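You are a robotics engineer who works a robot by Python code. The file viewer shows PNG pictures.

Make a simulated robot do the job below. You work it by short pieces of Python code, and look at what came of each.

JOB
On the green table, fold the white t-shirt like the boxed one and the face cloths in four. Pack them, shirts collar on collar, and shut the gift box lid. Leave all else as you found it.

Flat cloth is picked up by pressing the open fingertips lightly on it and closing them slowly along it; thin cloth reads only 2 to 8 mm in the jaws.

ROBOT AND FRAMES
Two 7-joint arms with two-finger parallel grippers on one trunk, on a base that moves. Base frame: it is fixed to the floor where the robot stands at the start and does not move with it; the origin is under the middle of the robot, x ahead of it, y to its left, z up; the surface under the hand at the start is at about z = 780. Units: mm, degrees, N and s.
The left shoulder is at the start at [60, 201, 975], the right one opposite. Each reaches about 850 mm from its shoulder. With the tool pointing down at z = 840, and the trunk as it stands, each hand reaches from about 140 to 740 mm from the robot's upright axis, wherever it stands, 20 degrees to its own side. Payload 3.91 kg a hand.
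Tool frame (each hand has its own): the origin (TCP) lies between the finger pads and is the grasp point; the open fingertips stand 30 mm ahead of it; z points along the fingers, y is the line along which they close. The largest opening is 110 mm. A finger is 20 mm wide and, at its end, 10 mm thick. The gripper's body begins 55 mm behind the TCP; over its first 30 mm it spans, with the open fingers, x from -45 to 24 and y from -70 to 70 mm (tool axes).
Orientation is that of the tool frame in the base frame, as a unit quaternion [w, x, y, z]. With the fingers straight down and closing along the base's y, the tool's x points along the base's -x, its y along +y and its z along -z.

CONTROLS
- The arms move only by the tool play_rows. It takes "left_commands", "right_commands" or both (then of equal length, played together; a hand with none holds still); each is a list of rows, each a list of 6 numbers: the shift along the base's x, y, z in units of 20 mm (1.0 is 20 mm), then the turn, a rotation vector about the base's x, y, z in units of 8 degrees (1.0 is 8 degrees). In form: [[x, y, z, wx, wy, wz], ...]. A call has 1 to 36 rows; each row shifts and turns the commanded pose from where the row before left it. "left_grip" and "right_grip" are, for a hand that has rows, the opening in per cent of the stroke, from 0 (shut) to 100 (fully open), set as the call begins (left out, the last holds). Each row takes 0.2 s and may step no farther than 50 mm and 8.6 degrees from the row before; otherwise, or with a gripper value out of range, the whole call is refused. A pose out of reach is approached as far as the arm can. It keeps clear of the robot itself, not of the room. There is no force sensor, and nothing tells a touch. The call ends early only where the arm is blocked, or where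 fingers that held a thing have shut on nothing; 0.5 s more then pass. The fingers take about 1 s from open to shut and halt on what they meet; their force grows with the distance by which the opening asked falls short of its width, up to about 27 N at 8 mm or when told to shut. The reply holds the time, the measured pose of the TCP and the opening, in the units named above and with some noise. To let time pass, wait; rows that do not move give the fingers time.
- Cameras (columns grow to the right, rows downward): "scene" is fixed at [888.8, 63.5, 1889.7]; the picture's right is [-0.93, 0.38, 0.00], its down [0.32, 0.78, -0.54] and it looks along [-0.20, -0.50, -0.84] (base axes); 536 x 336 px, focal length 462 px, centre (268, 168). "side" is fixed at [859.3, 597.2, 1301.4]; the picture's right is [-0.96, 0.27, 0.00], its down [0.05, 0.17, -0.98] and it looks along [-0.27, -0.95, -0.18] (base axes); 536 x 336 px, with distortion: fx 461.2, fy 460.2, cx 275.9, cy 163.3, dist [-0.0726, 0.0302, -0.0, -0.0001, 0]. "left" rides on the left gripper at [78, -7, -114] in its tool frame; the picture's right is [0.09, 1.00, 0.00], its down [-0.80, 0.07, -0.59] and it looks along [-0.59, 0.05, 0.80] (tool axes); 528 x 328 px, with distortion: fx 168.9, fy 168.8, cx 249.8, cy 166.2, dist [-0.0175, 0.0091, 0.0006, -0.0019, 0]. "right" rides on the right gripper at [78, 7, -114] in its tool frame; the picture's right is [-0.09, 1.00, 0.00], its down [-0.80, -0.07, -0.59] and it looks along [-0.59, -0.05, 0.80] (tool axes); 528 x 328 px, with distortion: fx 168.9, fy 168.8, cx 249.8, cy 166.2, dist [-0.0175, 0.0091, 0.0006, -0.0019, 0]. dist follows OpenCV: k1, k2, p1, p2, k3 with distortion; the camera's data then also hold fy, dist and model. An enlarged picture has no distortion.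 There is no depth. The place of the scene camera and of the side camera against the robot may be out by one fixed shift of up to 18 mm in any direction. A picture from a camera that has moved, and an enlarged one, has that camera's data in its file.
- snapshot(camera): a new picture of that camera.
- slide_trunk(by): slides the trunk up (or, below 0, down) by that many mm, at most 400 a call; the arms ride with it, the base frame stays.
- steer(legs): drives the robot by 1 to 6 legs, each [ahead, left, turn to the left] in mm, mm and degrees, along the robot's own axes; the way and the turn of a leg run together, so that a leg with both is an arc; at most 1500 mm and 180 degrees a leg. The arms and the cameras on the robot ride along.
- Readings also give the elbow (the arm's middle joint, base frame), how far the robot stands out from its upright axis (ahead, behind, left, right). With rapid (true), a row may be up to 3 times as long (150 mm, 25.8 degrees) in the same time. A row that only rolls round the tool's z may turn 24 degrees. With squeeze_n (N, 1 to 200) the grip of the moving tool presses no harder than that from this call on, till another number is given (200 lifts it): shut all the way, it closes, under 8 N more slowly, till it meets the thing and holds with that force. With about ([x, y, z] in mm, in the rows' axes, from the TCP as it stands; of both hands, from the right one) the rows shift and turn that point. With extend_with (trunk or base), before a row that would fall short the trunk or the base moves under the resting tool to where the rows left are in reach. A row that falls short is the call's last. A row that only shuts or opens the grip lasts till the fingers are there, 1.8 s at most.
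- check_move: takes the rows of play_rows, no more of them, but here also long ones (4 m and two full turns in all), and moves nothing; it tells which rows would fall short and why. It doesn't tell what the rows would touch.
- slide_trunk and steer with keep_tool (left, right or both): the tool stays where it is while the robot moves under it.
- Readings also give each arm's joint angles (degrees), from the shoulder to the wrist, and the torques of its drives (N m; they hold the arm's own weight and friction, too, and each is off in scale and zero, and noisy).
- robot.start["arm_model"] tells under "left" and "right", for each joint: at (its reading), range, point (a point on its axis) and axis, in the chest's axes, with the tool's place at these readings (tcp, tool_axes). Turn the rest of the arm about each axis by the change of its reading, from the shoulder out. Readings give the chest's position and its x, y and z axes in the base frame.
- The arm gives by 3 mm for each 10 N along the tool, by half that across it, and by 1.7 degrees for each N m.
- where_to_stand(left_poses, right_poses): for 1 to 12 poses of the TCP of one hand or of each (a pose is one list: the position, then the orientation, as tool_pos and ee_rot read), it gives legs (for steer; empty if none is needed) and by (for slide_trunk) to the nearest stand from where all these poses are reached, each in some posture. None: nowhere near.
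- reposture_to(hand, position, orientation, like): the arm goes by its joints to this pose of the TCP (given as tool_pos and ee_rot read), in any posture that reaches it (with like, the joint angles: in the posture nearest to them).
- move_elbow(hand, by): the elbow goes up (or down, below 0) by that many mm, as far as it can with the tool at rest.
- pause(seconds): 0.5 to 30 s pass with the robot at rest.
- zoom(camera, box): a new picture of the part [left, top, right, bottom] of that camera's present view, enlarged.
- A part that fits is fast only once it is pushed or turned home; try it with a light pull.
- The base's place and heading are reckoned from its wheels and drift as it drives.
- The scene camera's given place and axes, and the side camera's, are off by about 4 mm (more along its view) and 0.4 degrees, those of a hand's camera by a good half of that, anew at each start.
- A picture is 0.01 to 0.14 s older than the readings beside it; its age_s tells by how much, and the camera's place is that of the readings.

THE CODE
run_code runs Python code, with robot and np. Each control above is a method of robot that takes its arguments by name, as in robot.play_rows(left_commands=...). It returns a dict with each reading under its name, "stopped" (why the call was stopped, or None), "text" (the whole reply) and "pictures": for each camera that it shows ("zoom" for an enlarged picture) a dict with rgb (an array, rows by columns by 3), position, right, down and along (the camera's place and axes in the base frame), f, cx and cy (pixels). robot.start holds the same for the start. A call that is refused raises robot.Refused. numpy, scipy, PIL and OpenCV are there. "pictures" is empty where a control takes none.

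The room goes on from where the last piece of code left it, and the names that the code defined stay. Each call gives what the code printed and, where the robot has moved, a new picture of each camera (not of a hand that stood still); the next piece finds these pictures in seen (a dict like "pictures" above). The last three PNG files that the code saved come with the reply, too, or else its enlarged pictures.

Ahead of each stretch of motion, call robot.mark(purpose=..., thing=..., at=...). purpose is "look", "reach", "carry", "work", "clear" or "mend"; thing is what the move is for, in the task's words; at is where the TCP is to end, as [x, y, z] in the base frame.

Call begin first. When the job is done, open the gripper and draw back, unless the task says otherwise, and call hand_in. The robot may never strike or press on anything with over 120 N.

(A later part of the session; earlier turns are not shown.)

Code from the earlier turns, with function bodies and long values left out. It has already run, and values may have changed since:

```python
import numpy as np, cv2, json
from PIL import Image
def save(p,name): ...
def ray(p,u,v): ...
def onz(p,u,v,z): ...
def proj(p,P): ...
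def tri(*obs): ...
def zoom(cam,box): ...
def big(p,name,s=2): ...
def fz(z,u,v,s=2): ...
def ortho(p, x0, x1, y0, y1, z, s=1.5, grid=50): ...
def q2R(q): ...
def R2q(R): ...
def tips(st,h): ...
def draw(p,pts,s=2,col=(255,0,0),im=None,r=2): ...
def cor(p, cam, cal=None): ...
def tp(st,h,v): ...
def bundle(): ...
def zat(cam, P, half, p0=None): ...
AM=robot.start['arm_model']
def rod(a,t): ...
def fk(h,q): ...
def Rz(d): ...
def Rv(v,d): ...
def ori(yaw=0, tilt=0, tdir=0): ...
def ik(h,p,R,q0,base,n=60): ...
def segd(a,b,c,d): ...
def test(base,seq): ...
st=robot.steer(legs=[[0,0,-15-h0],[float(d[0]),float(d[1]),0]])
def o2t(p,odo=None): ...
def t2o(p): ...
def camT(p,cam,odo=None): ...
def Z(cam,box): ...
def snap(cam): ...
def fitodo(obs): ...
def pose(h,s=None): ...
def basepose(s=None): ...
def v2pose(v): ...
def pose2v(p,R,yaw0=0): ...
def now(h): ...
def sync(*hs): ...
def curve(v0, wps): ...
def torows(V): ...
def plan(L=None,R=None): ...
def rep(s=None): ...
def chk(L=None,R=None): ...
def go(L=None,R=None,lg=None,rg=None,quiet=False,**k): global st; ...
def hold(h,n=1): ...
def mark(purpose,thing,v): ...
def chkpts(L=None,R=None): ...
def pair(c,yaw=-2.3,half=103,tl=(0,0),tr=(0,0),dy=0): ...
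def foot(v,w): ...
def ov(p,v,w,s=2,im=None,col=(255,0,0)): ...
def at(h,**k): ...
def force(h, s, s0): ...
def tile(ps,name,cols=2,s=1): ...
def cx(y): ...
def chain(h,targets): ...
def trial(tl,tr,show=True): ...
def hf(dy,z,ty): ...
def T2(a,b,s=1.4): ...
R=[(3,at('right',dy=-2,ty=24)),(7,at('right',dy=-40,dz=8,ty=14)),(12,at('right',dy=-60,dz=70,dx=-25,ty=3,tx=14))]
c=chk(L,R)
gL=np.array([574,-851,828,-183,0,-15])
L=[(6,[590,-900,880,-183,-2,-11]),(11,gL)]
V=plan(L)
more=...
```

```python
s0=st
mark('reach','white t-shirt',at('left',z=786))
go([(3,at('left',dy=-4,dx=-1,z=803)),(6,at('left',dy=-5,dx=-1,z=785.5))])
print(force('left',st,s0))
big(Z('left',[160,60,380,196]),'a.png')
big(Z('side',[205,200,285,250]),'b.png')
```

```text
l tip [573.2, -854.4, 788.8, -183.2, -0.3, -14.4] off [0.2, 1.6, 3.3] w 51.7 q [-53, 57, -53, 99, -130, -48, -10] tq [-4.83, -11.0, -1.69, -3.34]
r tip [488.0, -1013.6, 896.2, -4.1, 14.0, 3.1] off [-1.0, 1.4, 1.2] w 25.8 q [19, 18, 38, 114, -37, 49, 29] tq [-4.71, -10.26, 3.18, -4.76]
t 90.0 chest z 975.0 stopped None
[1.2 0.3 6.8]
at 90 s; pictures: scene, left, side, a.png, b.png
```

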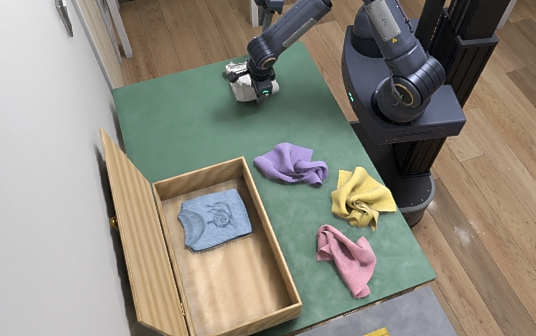

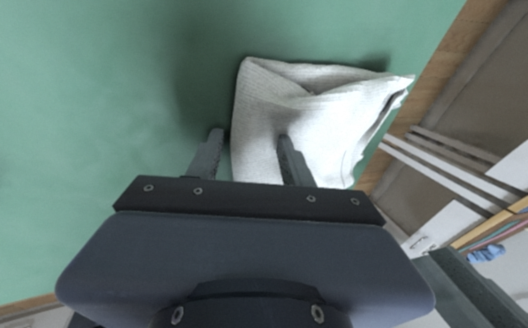

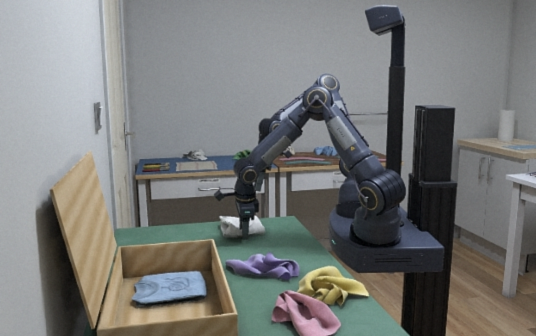

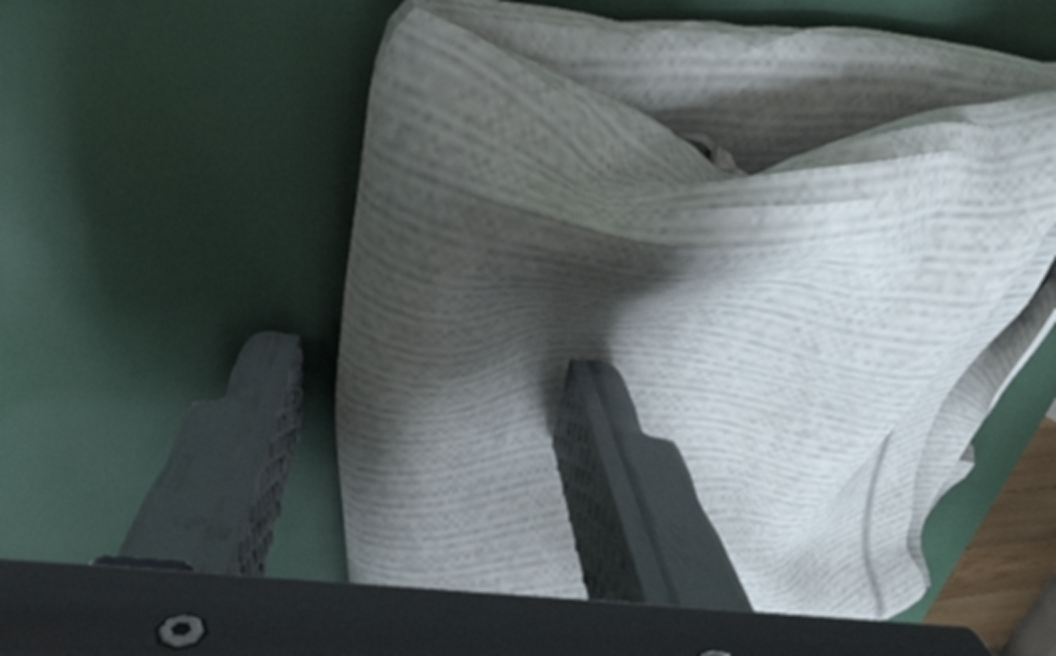

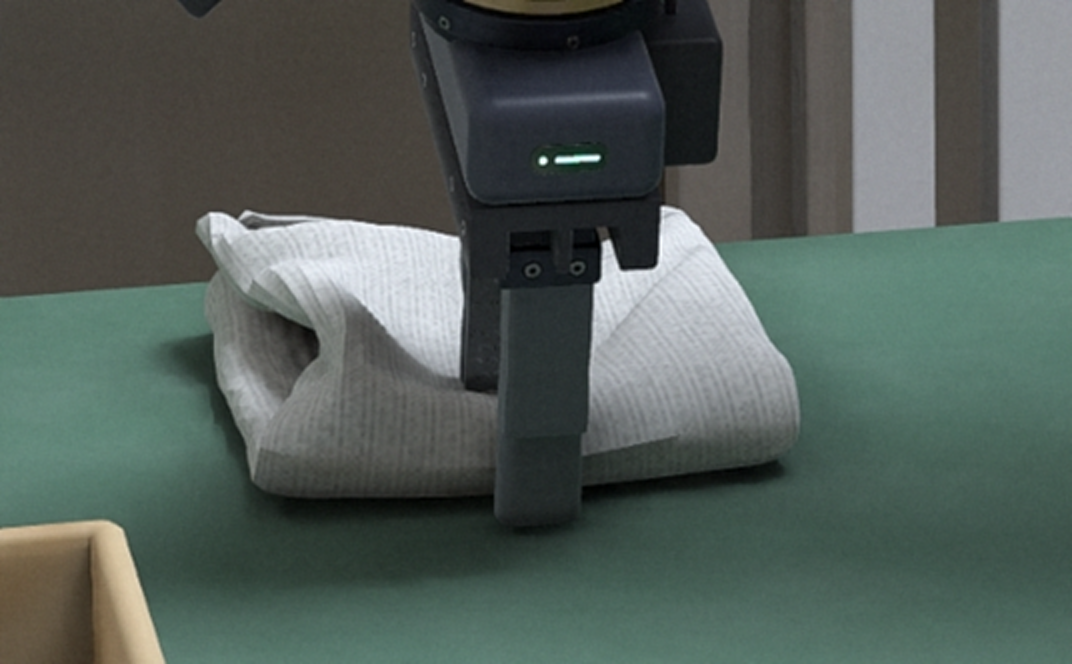

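```python
mark('reach','white t-shirt',at('left'))
t0=st['time']
go([(3,at('left',dz=.5)),(10,at('left',dz=3))],lg=0,squeeze_n=7.8)
print(force('left',st,s0))
big(Z('left',[160,60,380,196]),'a.png')
big(Z('side',[205,200,285,250]),'b.png')
```

```text
l tip [573.1, -854.7, 789.1, -183.2, 0.0, -15.1] off [0.1, 1.3, 0.6] w 8.2 q [-53, 57, -52, 100, -129, -48, -10] tq [-5.42, -13.17, -2.09, -4.08]
r tip [488.2, -1013.7, 896.0, -4.2, 14.0, 3.1] off [-0.8, 1.3, 1.0] w 25.8 q [19, 18, 38, 114, -37, 49, 29] tq [-4.23, -10.7, 3.46, -4.86]
t 96.5 chest z 974.8 stopped None
[ 1.8 -0.4  1.1]
at 97 s; pictures: scene, left, side, a.png, b.png
```

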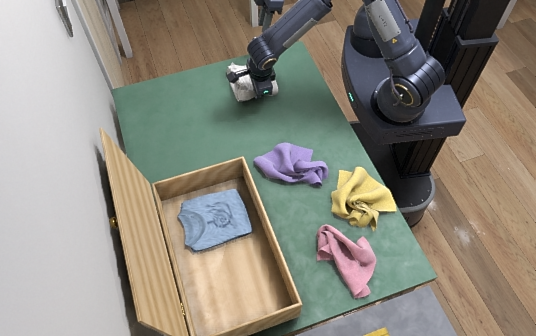

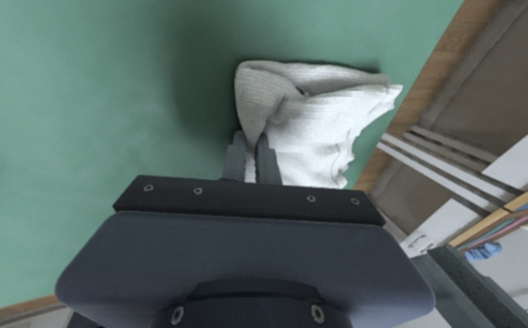

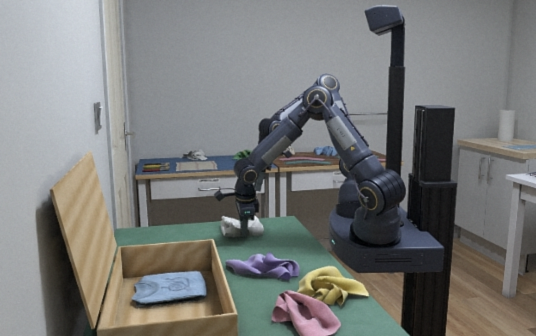

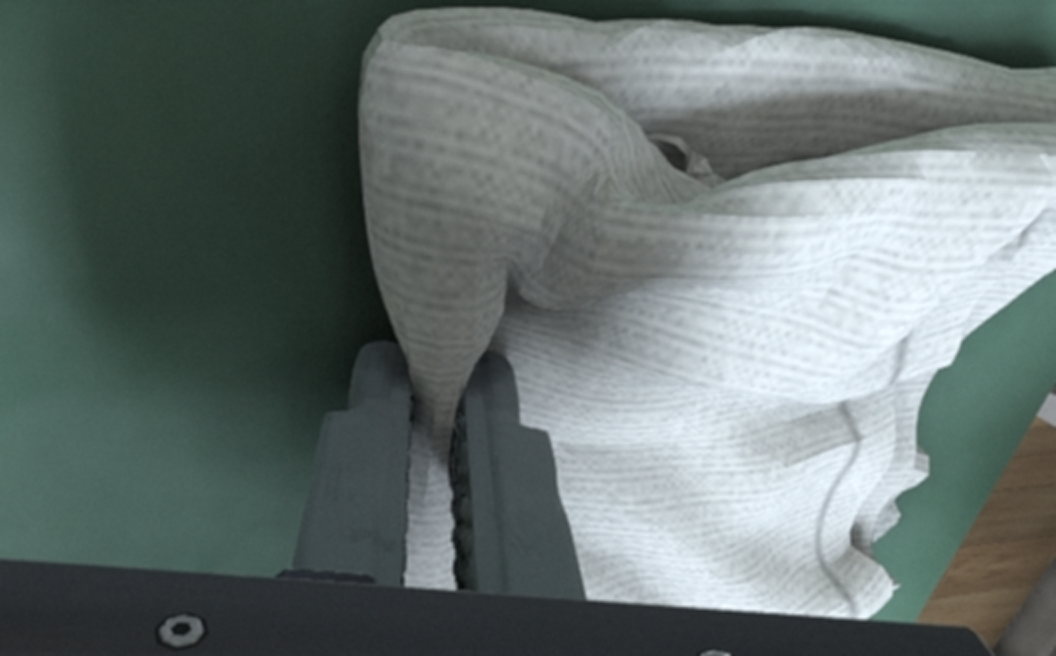

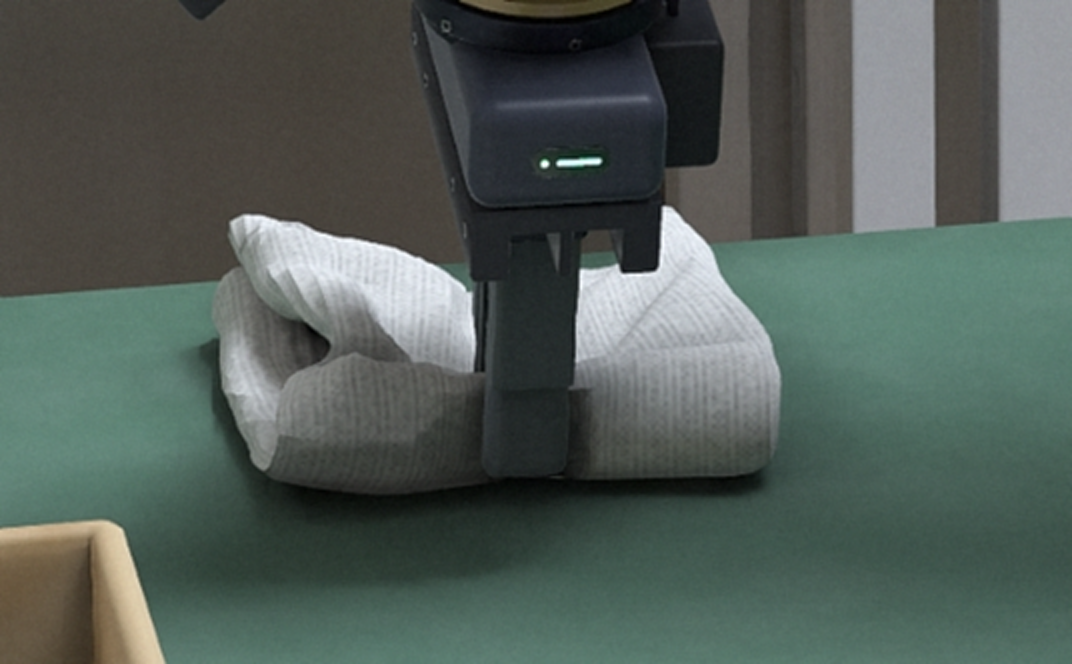

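```python
L=[(3,[574,-862,825,-183,0,-13]),(8,[578,-885,915,-186,1,-6]),(13,[610,-850,1000,-200,5,0]),(21,[690,-700,1050,-240,14,2])]
c=chk(L)
if 'every row' in c['text']:
    mark('carry','white t-shirt',np.array([790,-482,828,-272,25,0.]))
    go(L,lg=0,squeeze_n=200)
    big(Z('side',[140,130,300,250]),'a.png');big(Z('scene',[170,60,310,170]),'b.png');big(Z('left',[130,30,390,190]),'c.png')
```

```text
left_commands 21 max step 27.6 6.5
every row is in reach
l tip [690.7, -699.0, 1049.6, -239.6, 13.8, 2.3] off [0.7, 1.0, -0.4] w 7.5 q [-56, 53, -93, 70, -144, -82, -68] tq [-5.87, -11.4, -4.06, -5.9]
r tip [488.2, -1013.5, 896.0, -4.1, 14.0, 3.1] off [-0.8, 1.5, 1.0] w 25.8 q [19, 18, 38, 114, -37, 49, 29] tq [-4.12, -11.11, 3.63, -4.91]
t 101.4 chest z 974.2 stopped None
at 102 s; pictures: scene, left, side, a.png, b.png, c.png
```

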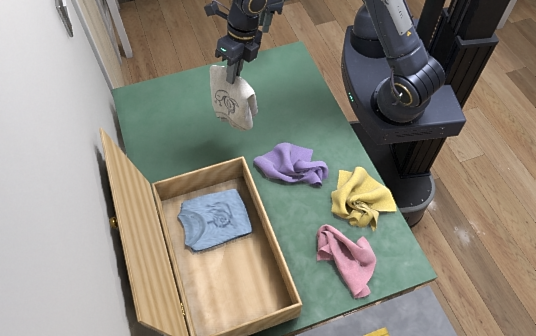

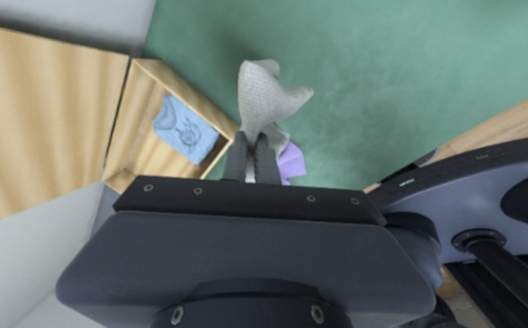

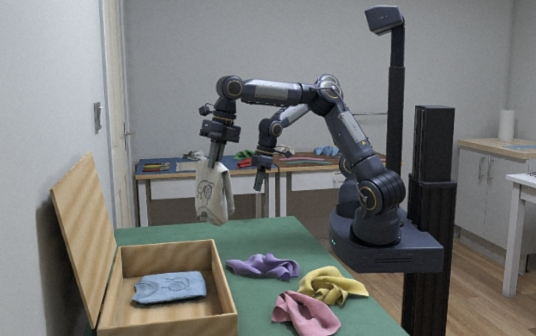

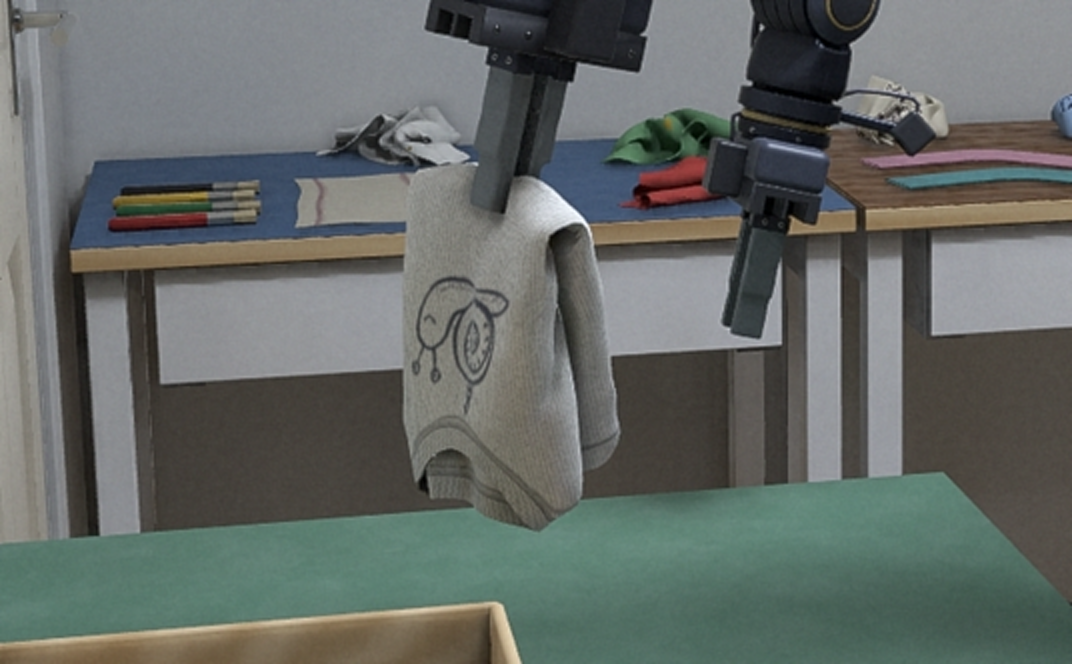

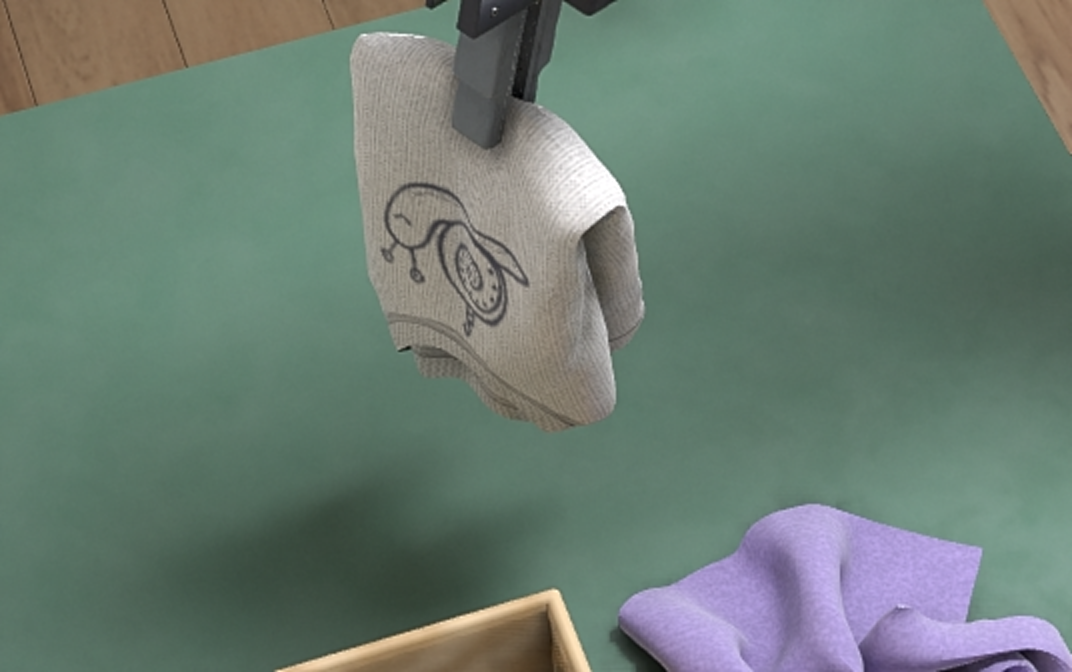

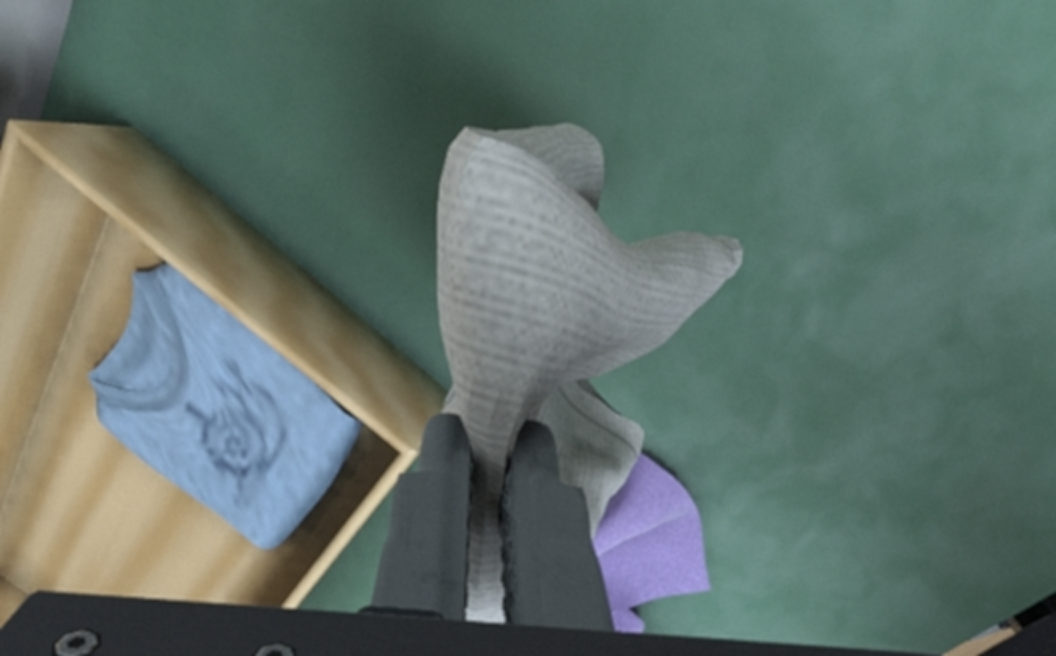

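```python
sa=Z('side',[140,130,300,250]);sb=Z('scene',[170,60,310,170])
big(Z('right',[300,130,528,300]),'a.png')
big(Z('side',[180,145,260,235]),'b.png');big(Z('scene',[195,55,275,135]),'c.png')
for n,a,b in[('collar tip near',(538,529),(556,431)),('collar tip far',(420,490),(400,350)),('fold near',(583,222),(622,206)),('fold far',(413,172),(360,36)),('hem near',(612,455),(640,325))]:
    X,e=tri(fz(sa,*a),fz(sb,*b));print(n,X.round(),e)
```

```text
collar tip near [ 684. -668.  882.] [1.7, 1.7]
collar tip far [ 736. -733.  889.] [0.3, 0.3]
fold near [ 660. -638. 1051.] [0.1, 0.1]
fold far [ 730. -757. 1060.] [1.6, 1.6]
hem near [ 638. -686.  914.] [0.7, 0.7]
at 103 s; pictures: a.png, b.png, c.png
```

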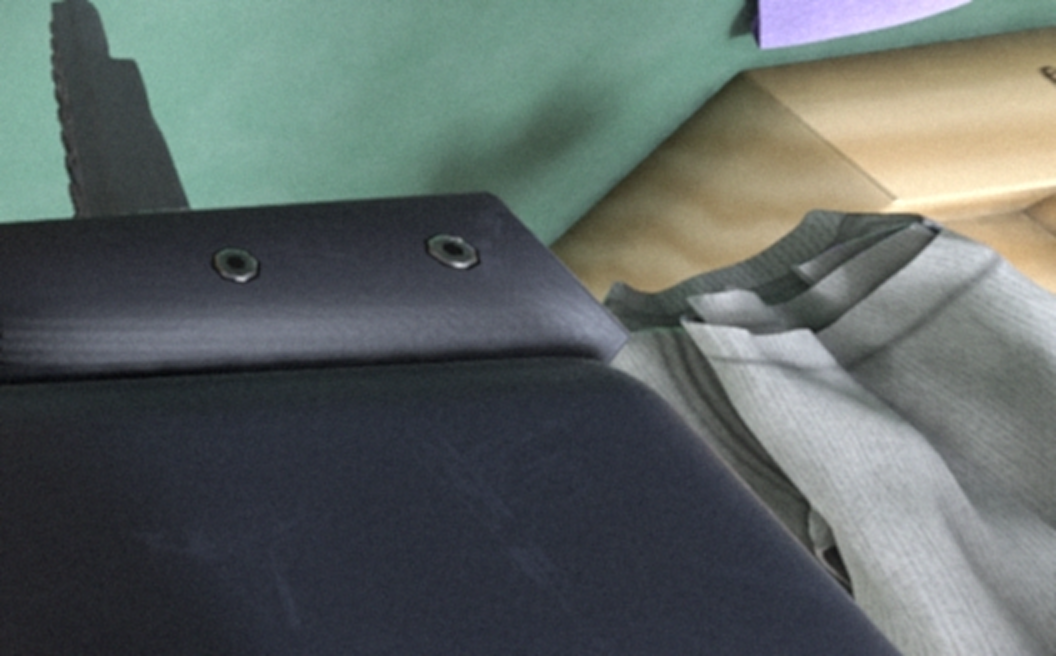

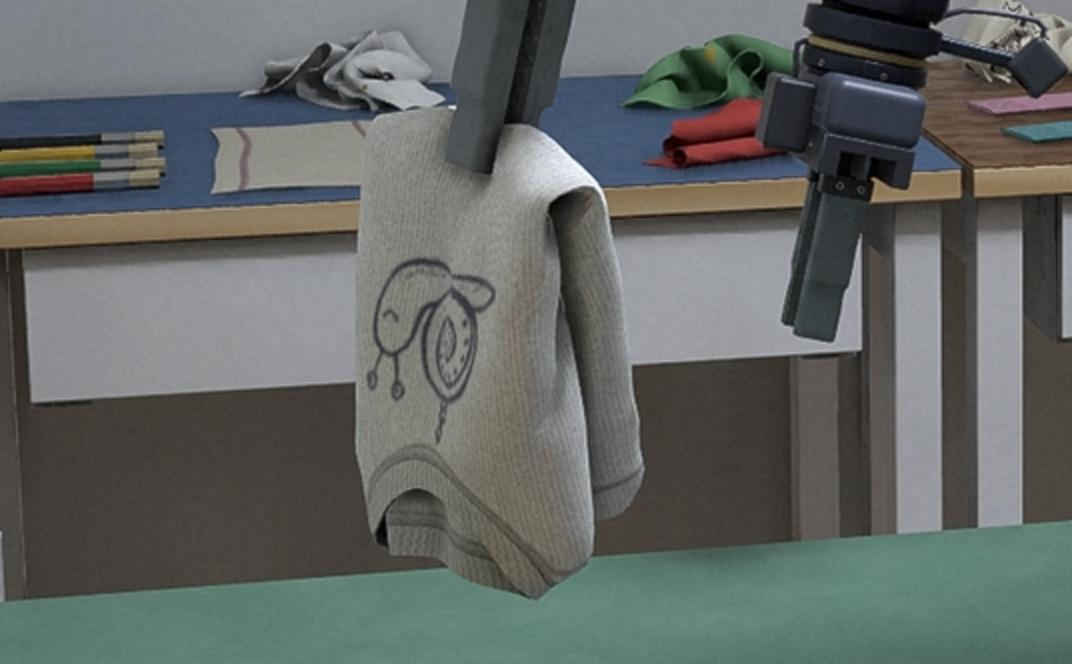

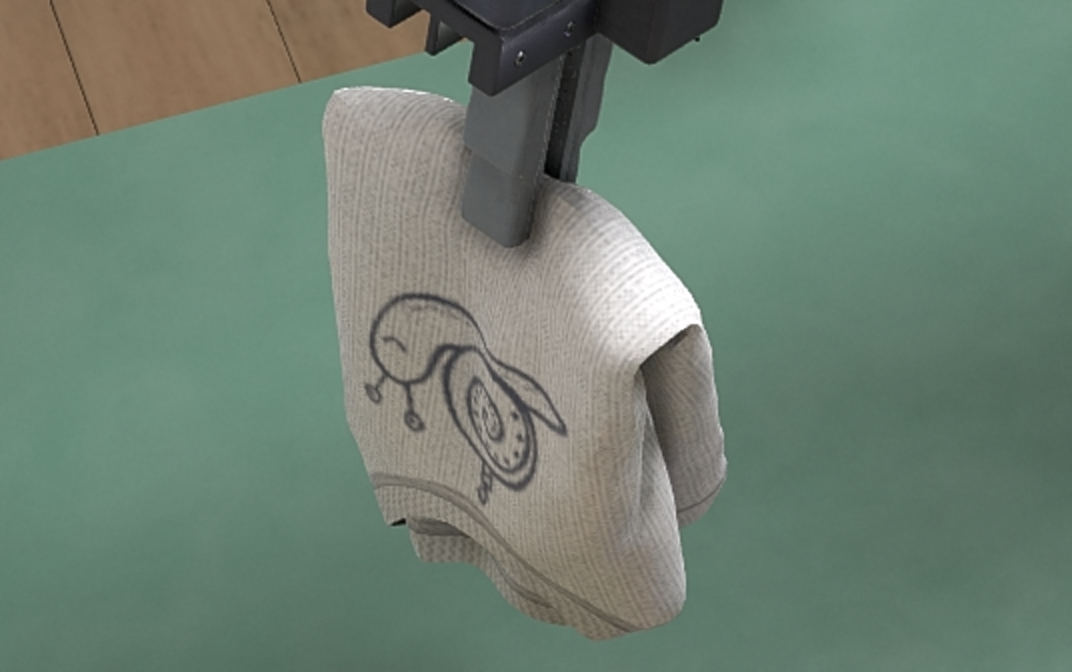

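```python
L=[(6,[790,-570,1060,-263,26,1]),(10,[868,-506,1045,-273,35,-1]),(15,[892,-502,975,-273.5,36,-2])]
c=chk(L)
if 'every row' in c['text']:
    mark('carry','white t-shirt',np.array([775,-482,830,-273,12,0.]))
    go(L)
    sa=Z('side',[90,170,250,320]);sb=Z('scene',[140,130,290,270])
    big(sa,'a.png');big(sb,'b.png');big(Z('left',[130,30,390,190]),'c.png')
```

```text
left_commands 15 max step 31.2 5.0
every row is in reach
l tip [892.3, -500.7, 974.8, -273.5, 35.9, -1.7] off [0.3, 1.3, -0.2] w 7.1 q [-11, 50, -66, 54, -132, -53, -124] tq [-7.4, -18.02, -3.19, -6.77]
r tip [488.5, -1013.0, 896.1, -4.1, 14.0, 3.0] off [-0.5, 2.0, 1.1] w 25.8 q [19, 18, 38, 114, -37, 49, 29] tq [-4.44, -10.58, 3.5, -4.89]
t 106.5 chest z 974.3 stopped None
at 107 s; pictures: scene, left, side, a.png, b.png, c.png
```

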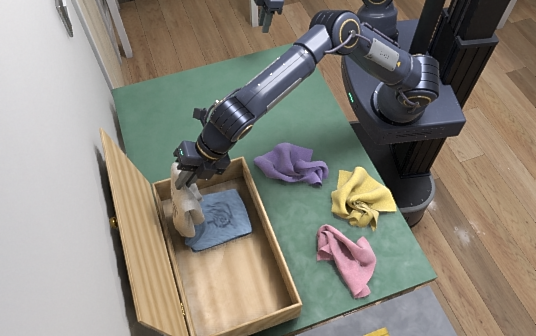

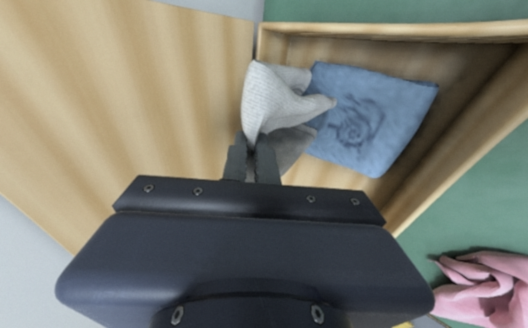

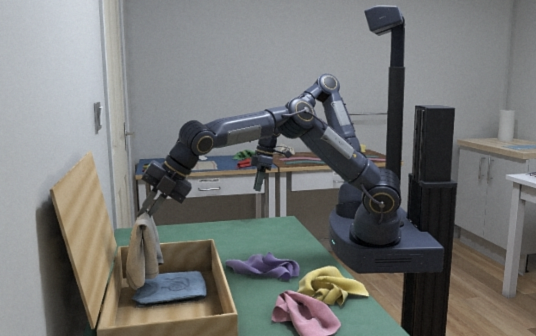

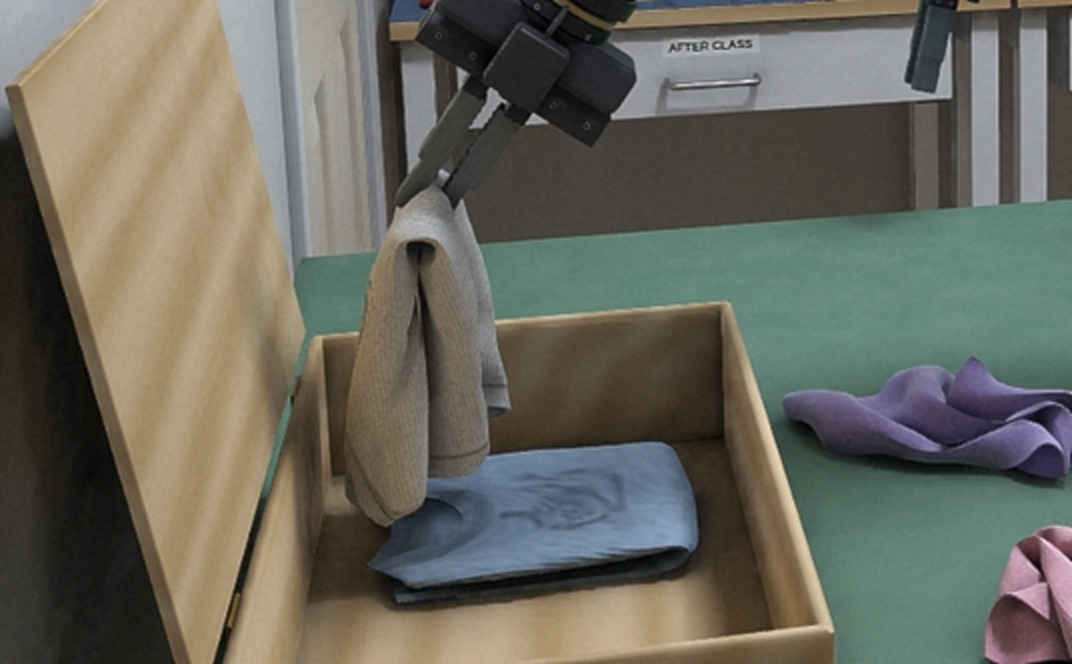

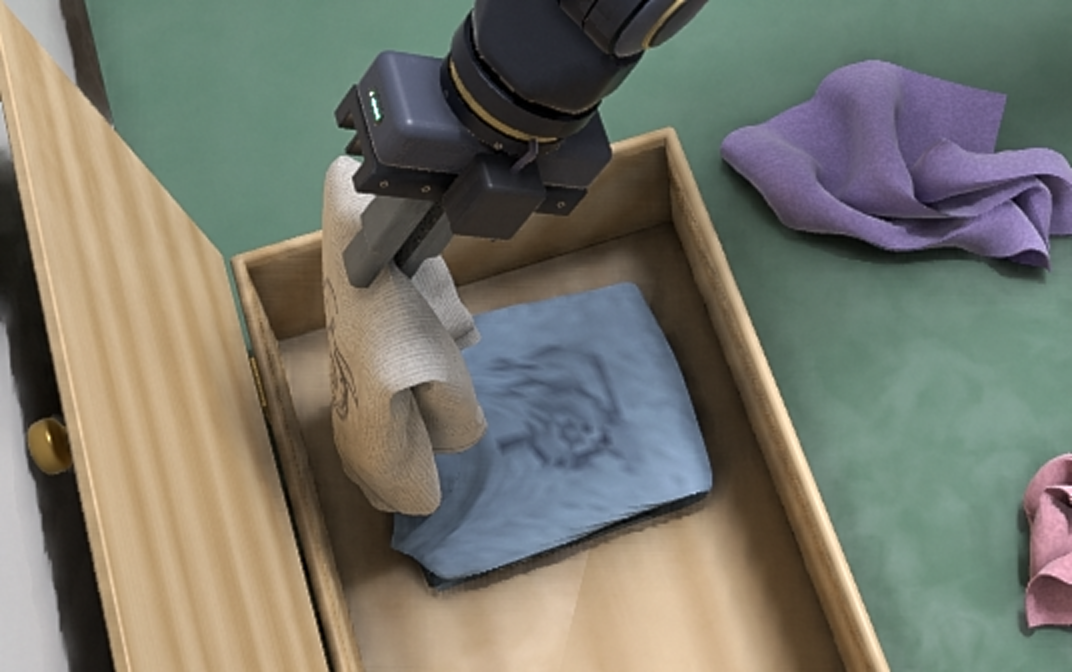

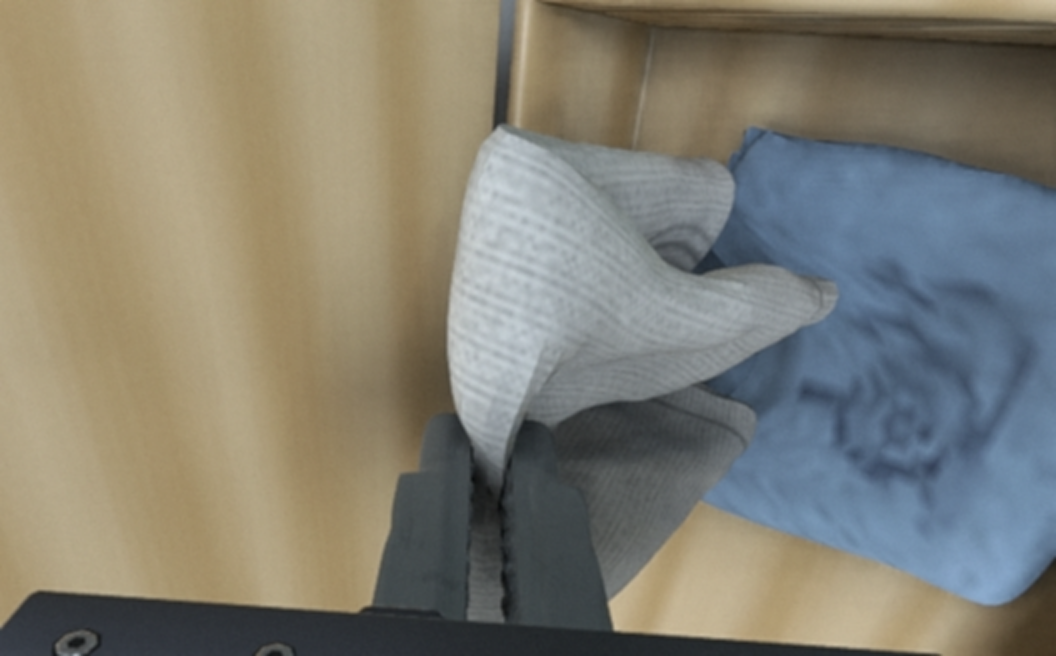

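```python
pl=Z('left',[130,30,390,190])
for n,a,b,c_ in[('hem far',(506,410),(474,342),(836,292)),('hem near',(486,462),(483,430),(752,425))]:
    X,e=tri(fz(sa,*a),fz(sb,*b),fz(pl,*c_));print(n,X.round(),e)
print('near shoulder',tri(fz(sa,415,505),fz(sb,436,505)));print('collar near',tri(fz(sa,386,526),fz(sb,393,512)))
print('fold far',tri(fz(pl,503,128),fz(sb,345,157)));print('fold near',tri(fz(sa,420,240),fz(sb,420,383)))
big(Z('side',[115,200,185,300]),'a.png');big(Z('right',[340,150,480,260]),'b.png')
```

```text
hem far [ 853. -523.  843.] [0.8, 2.0, 2.3]
hem near [ 866. -472.  837.] [1.2, 1.7, 1.1]
near shoulder (array([ 902.6548822 , -446.54376918,  827.12715319]), [1.3, 1.3])
collar near (array([ 921.69645763, -459.10290536,  811.25640231]), [1.8, 1.8])
fold far (array([ 888.82088411, -567.77135232,  979.86417951]), [0.0, 0.0])
fold near (array([ 892.24821442, -435.02799748,  977.60231311]), [1.4, 1.4])
at 108 s; pictures: a.png, b.png
```

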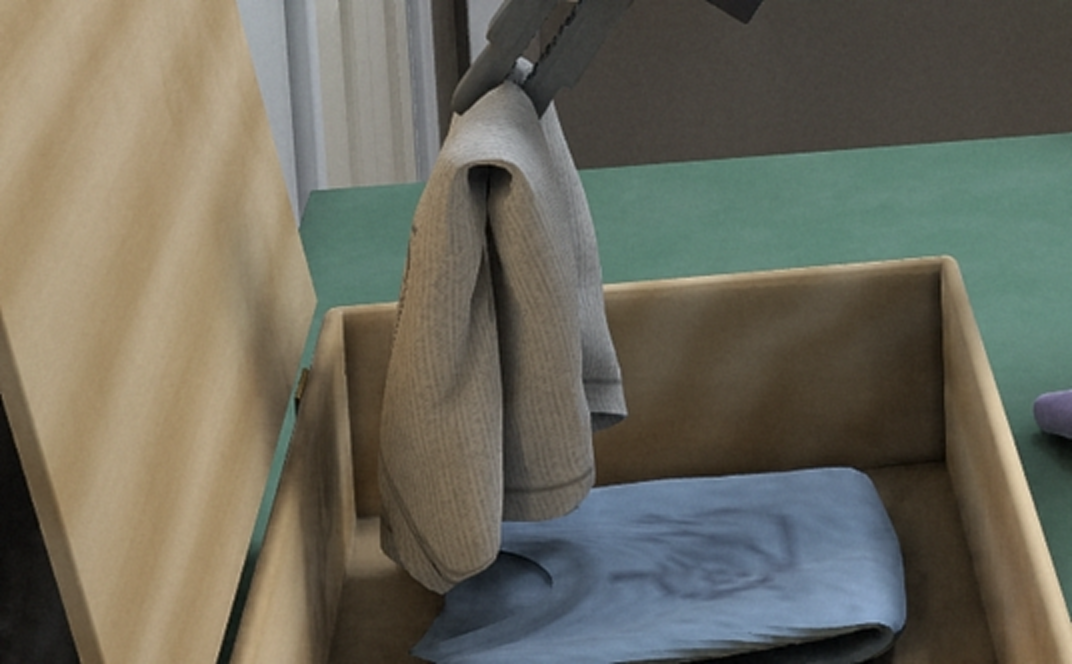

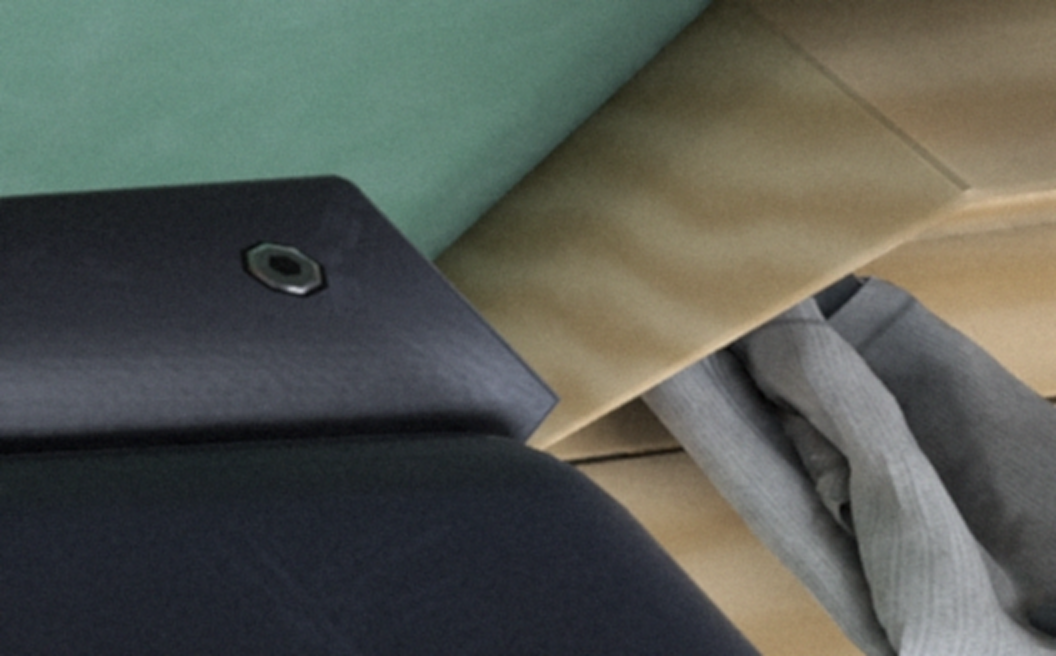

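```python
L=[(4,[875,-510,1050,-273.5,30,-2]),(10,[700,-670,1050,-273,12,0]),(16,[510,-782,1000,-272.3,-4,0]),(19,[485,-790,953,-272.3,-10,0]),(22,[520,-791,925,-272.3,-14,0]),(26,[600,-794,865,-272.3,-20,0]),(31,[668,-797,806,-272.3,-30,1])]
c=chk(L)
if 'every row' in c['text']:
    mark('mend','white t-shirt',np.array(L[-1][1]))
    go(L)
    sa=Z('side',[190,180,320,280]);sb=Z('scene',[205,70,335,160])
    big(sa,'a.png');big(sb,'b.png');big(Z('left',[130,30,450,230]),'c.png')
```

```text
left_commands 31 max step 48.6 3.4
every row is in reach
l tip [668.8, -796.4, 805.9, -272.5, -29.8, 1.3] off [0.8, 0.6, -0.1] w 6.8 q [-24, 81, -66, 39, -133, -109, -86] tq [-7.41, -21.01, -2.83, -4.4]
r tip [488.3, -1013.6, 896.0, -4.1, 14.0, 3.1] off [-0.7, 1.4, 1.0] w 25.8 q [19, 18, 38, 114, -37, 49, 29] tq [-4.45, -10.59, 3.59, -4.99]
t 114.9 chest z 974.5 stopped None
at 116 s; pictures: scene, left, side, a.png, b.png, c.png
```

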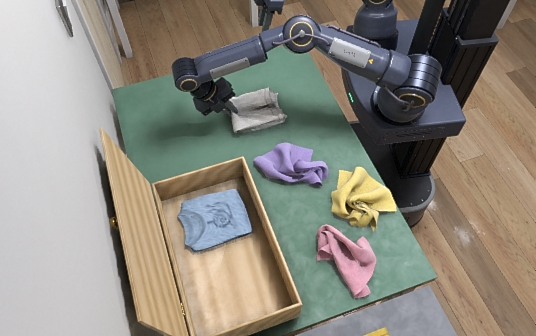

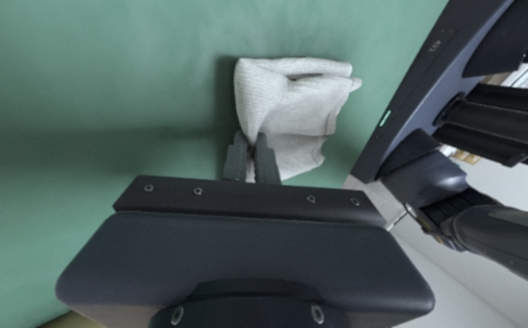

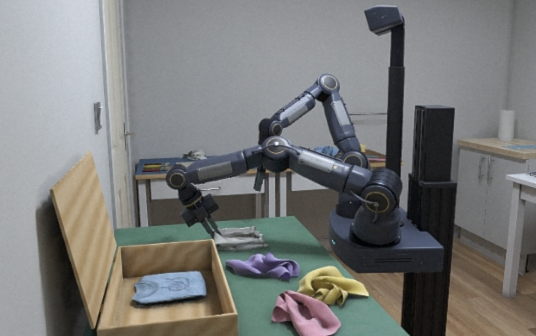

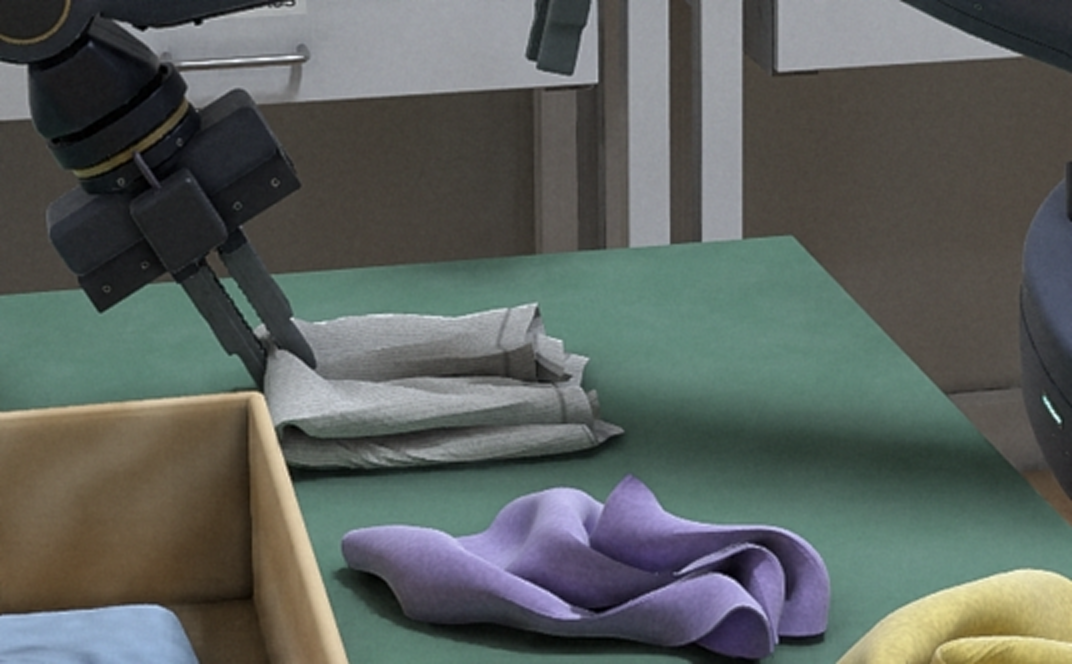

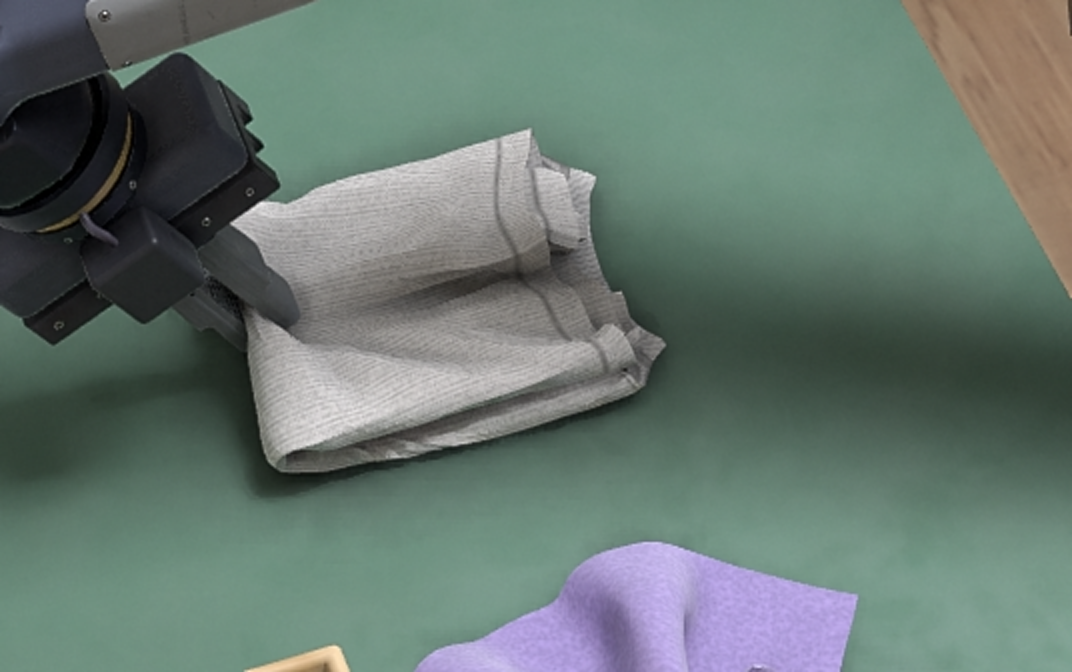

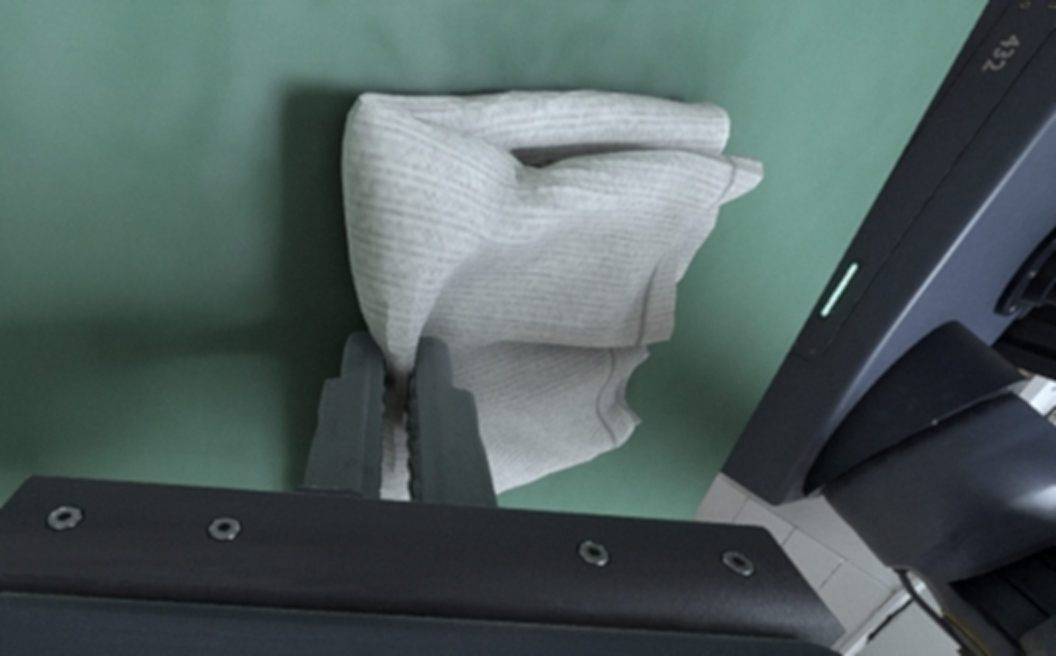

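```python
L=[(3,at('left',dx=2,dz=3)),(6,at('left',dx=22,dz=28,tx=-22)),(11,at('left',dx=20,dy=15,dz=110,tx=-5))]
c=chk(L)
if 'every row' in c['text']:
    mark('clear','white t-shirt',np.array(L[-1][1]))
    go(L,lg=36)
    sa=Z('side',[200,205,290,262]);sb=Z('scene',[215,80,305,140])
    big(sa,'a.png');big(sb,'b.png');big(Z('left',[200,60,420,200]),'c.png')
```

```text
left_commands 11 max step 21.5 4.1
every row is in reach
l tip [688.2, -781.4, 916.2, -272.1, -5.1, 1.1] off [0.2, 0.6, 0.2] w 36.0 q [-43, 66, -76, 60, -138, -90, -92] tq [-6.12, -16.86, -3.98, -5.21]
r tip [488.4, -1013.7, 896.0, -4.1, 14.0, 3.1] off [-0.6, 1.3, 1.0] w 25.8 q [19, 18, 38, 114, -37, 49, 29] tq [-4.44, -10.49, 3.52, -4.97]
t 121.3 chest z 974.5 stopped None
at 121 s; pictures: scene, left, side, a.png, b.png, c.png
```

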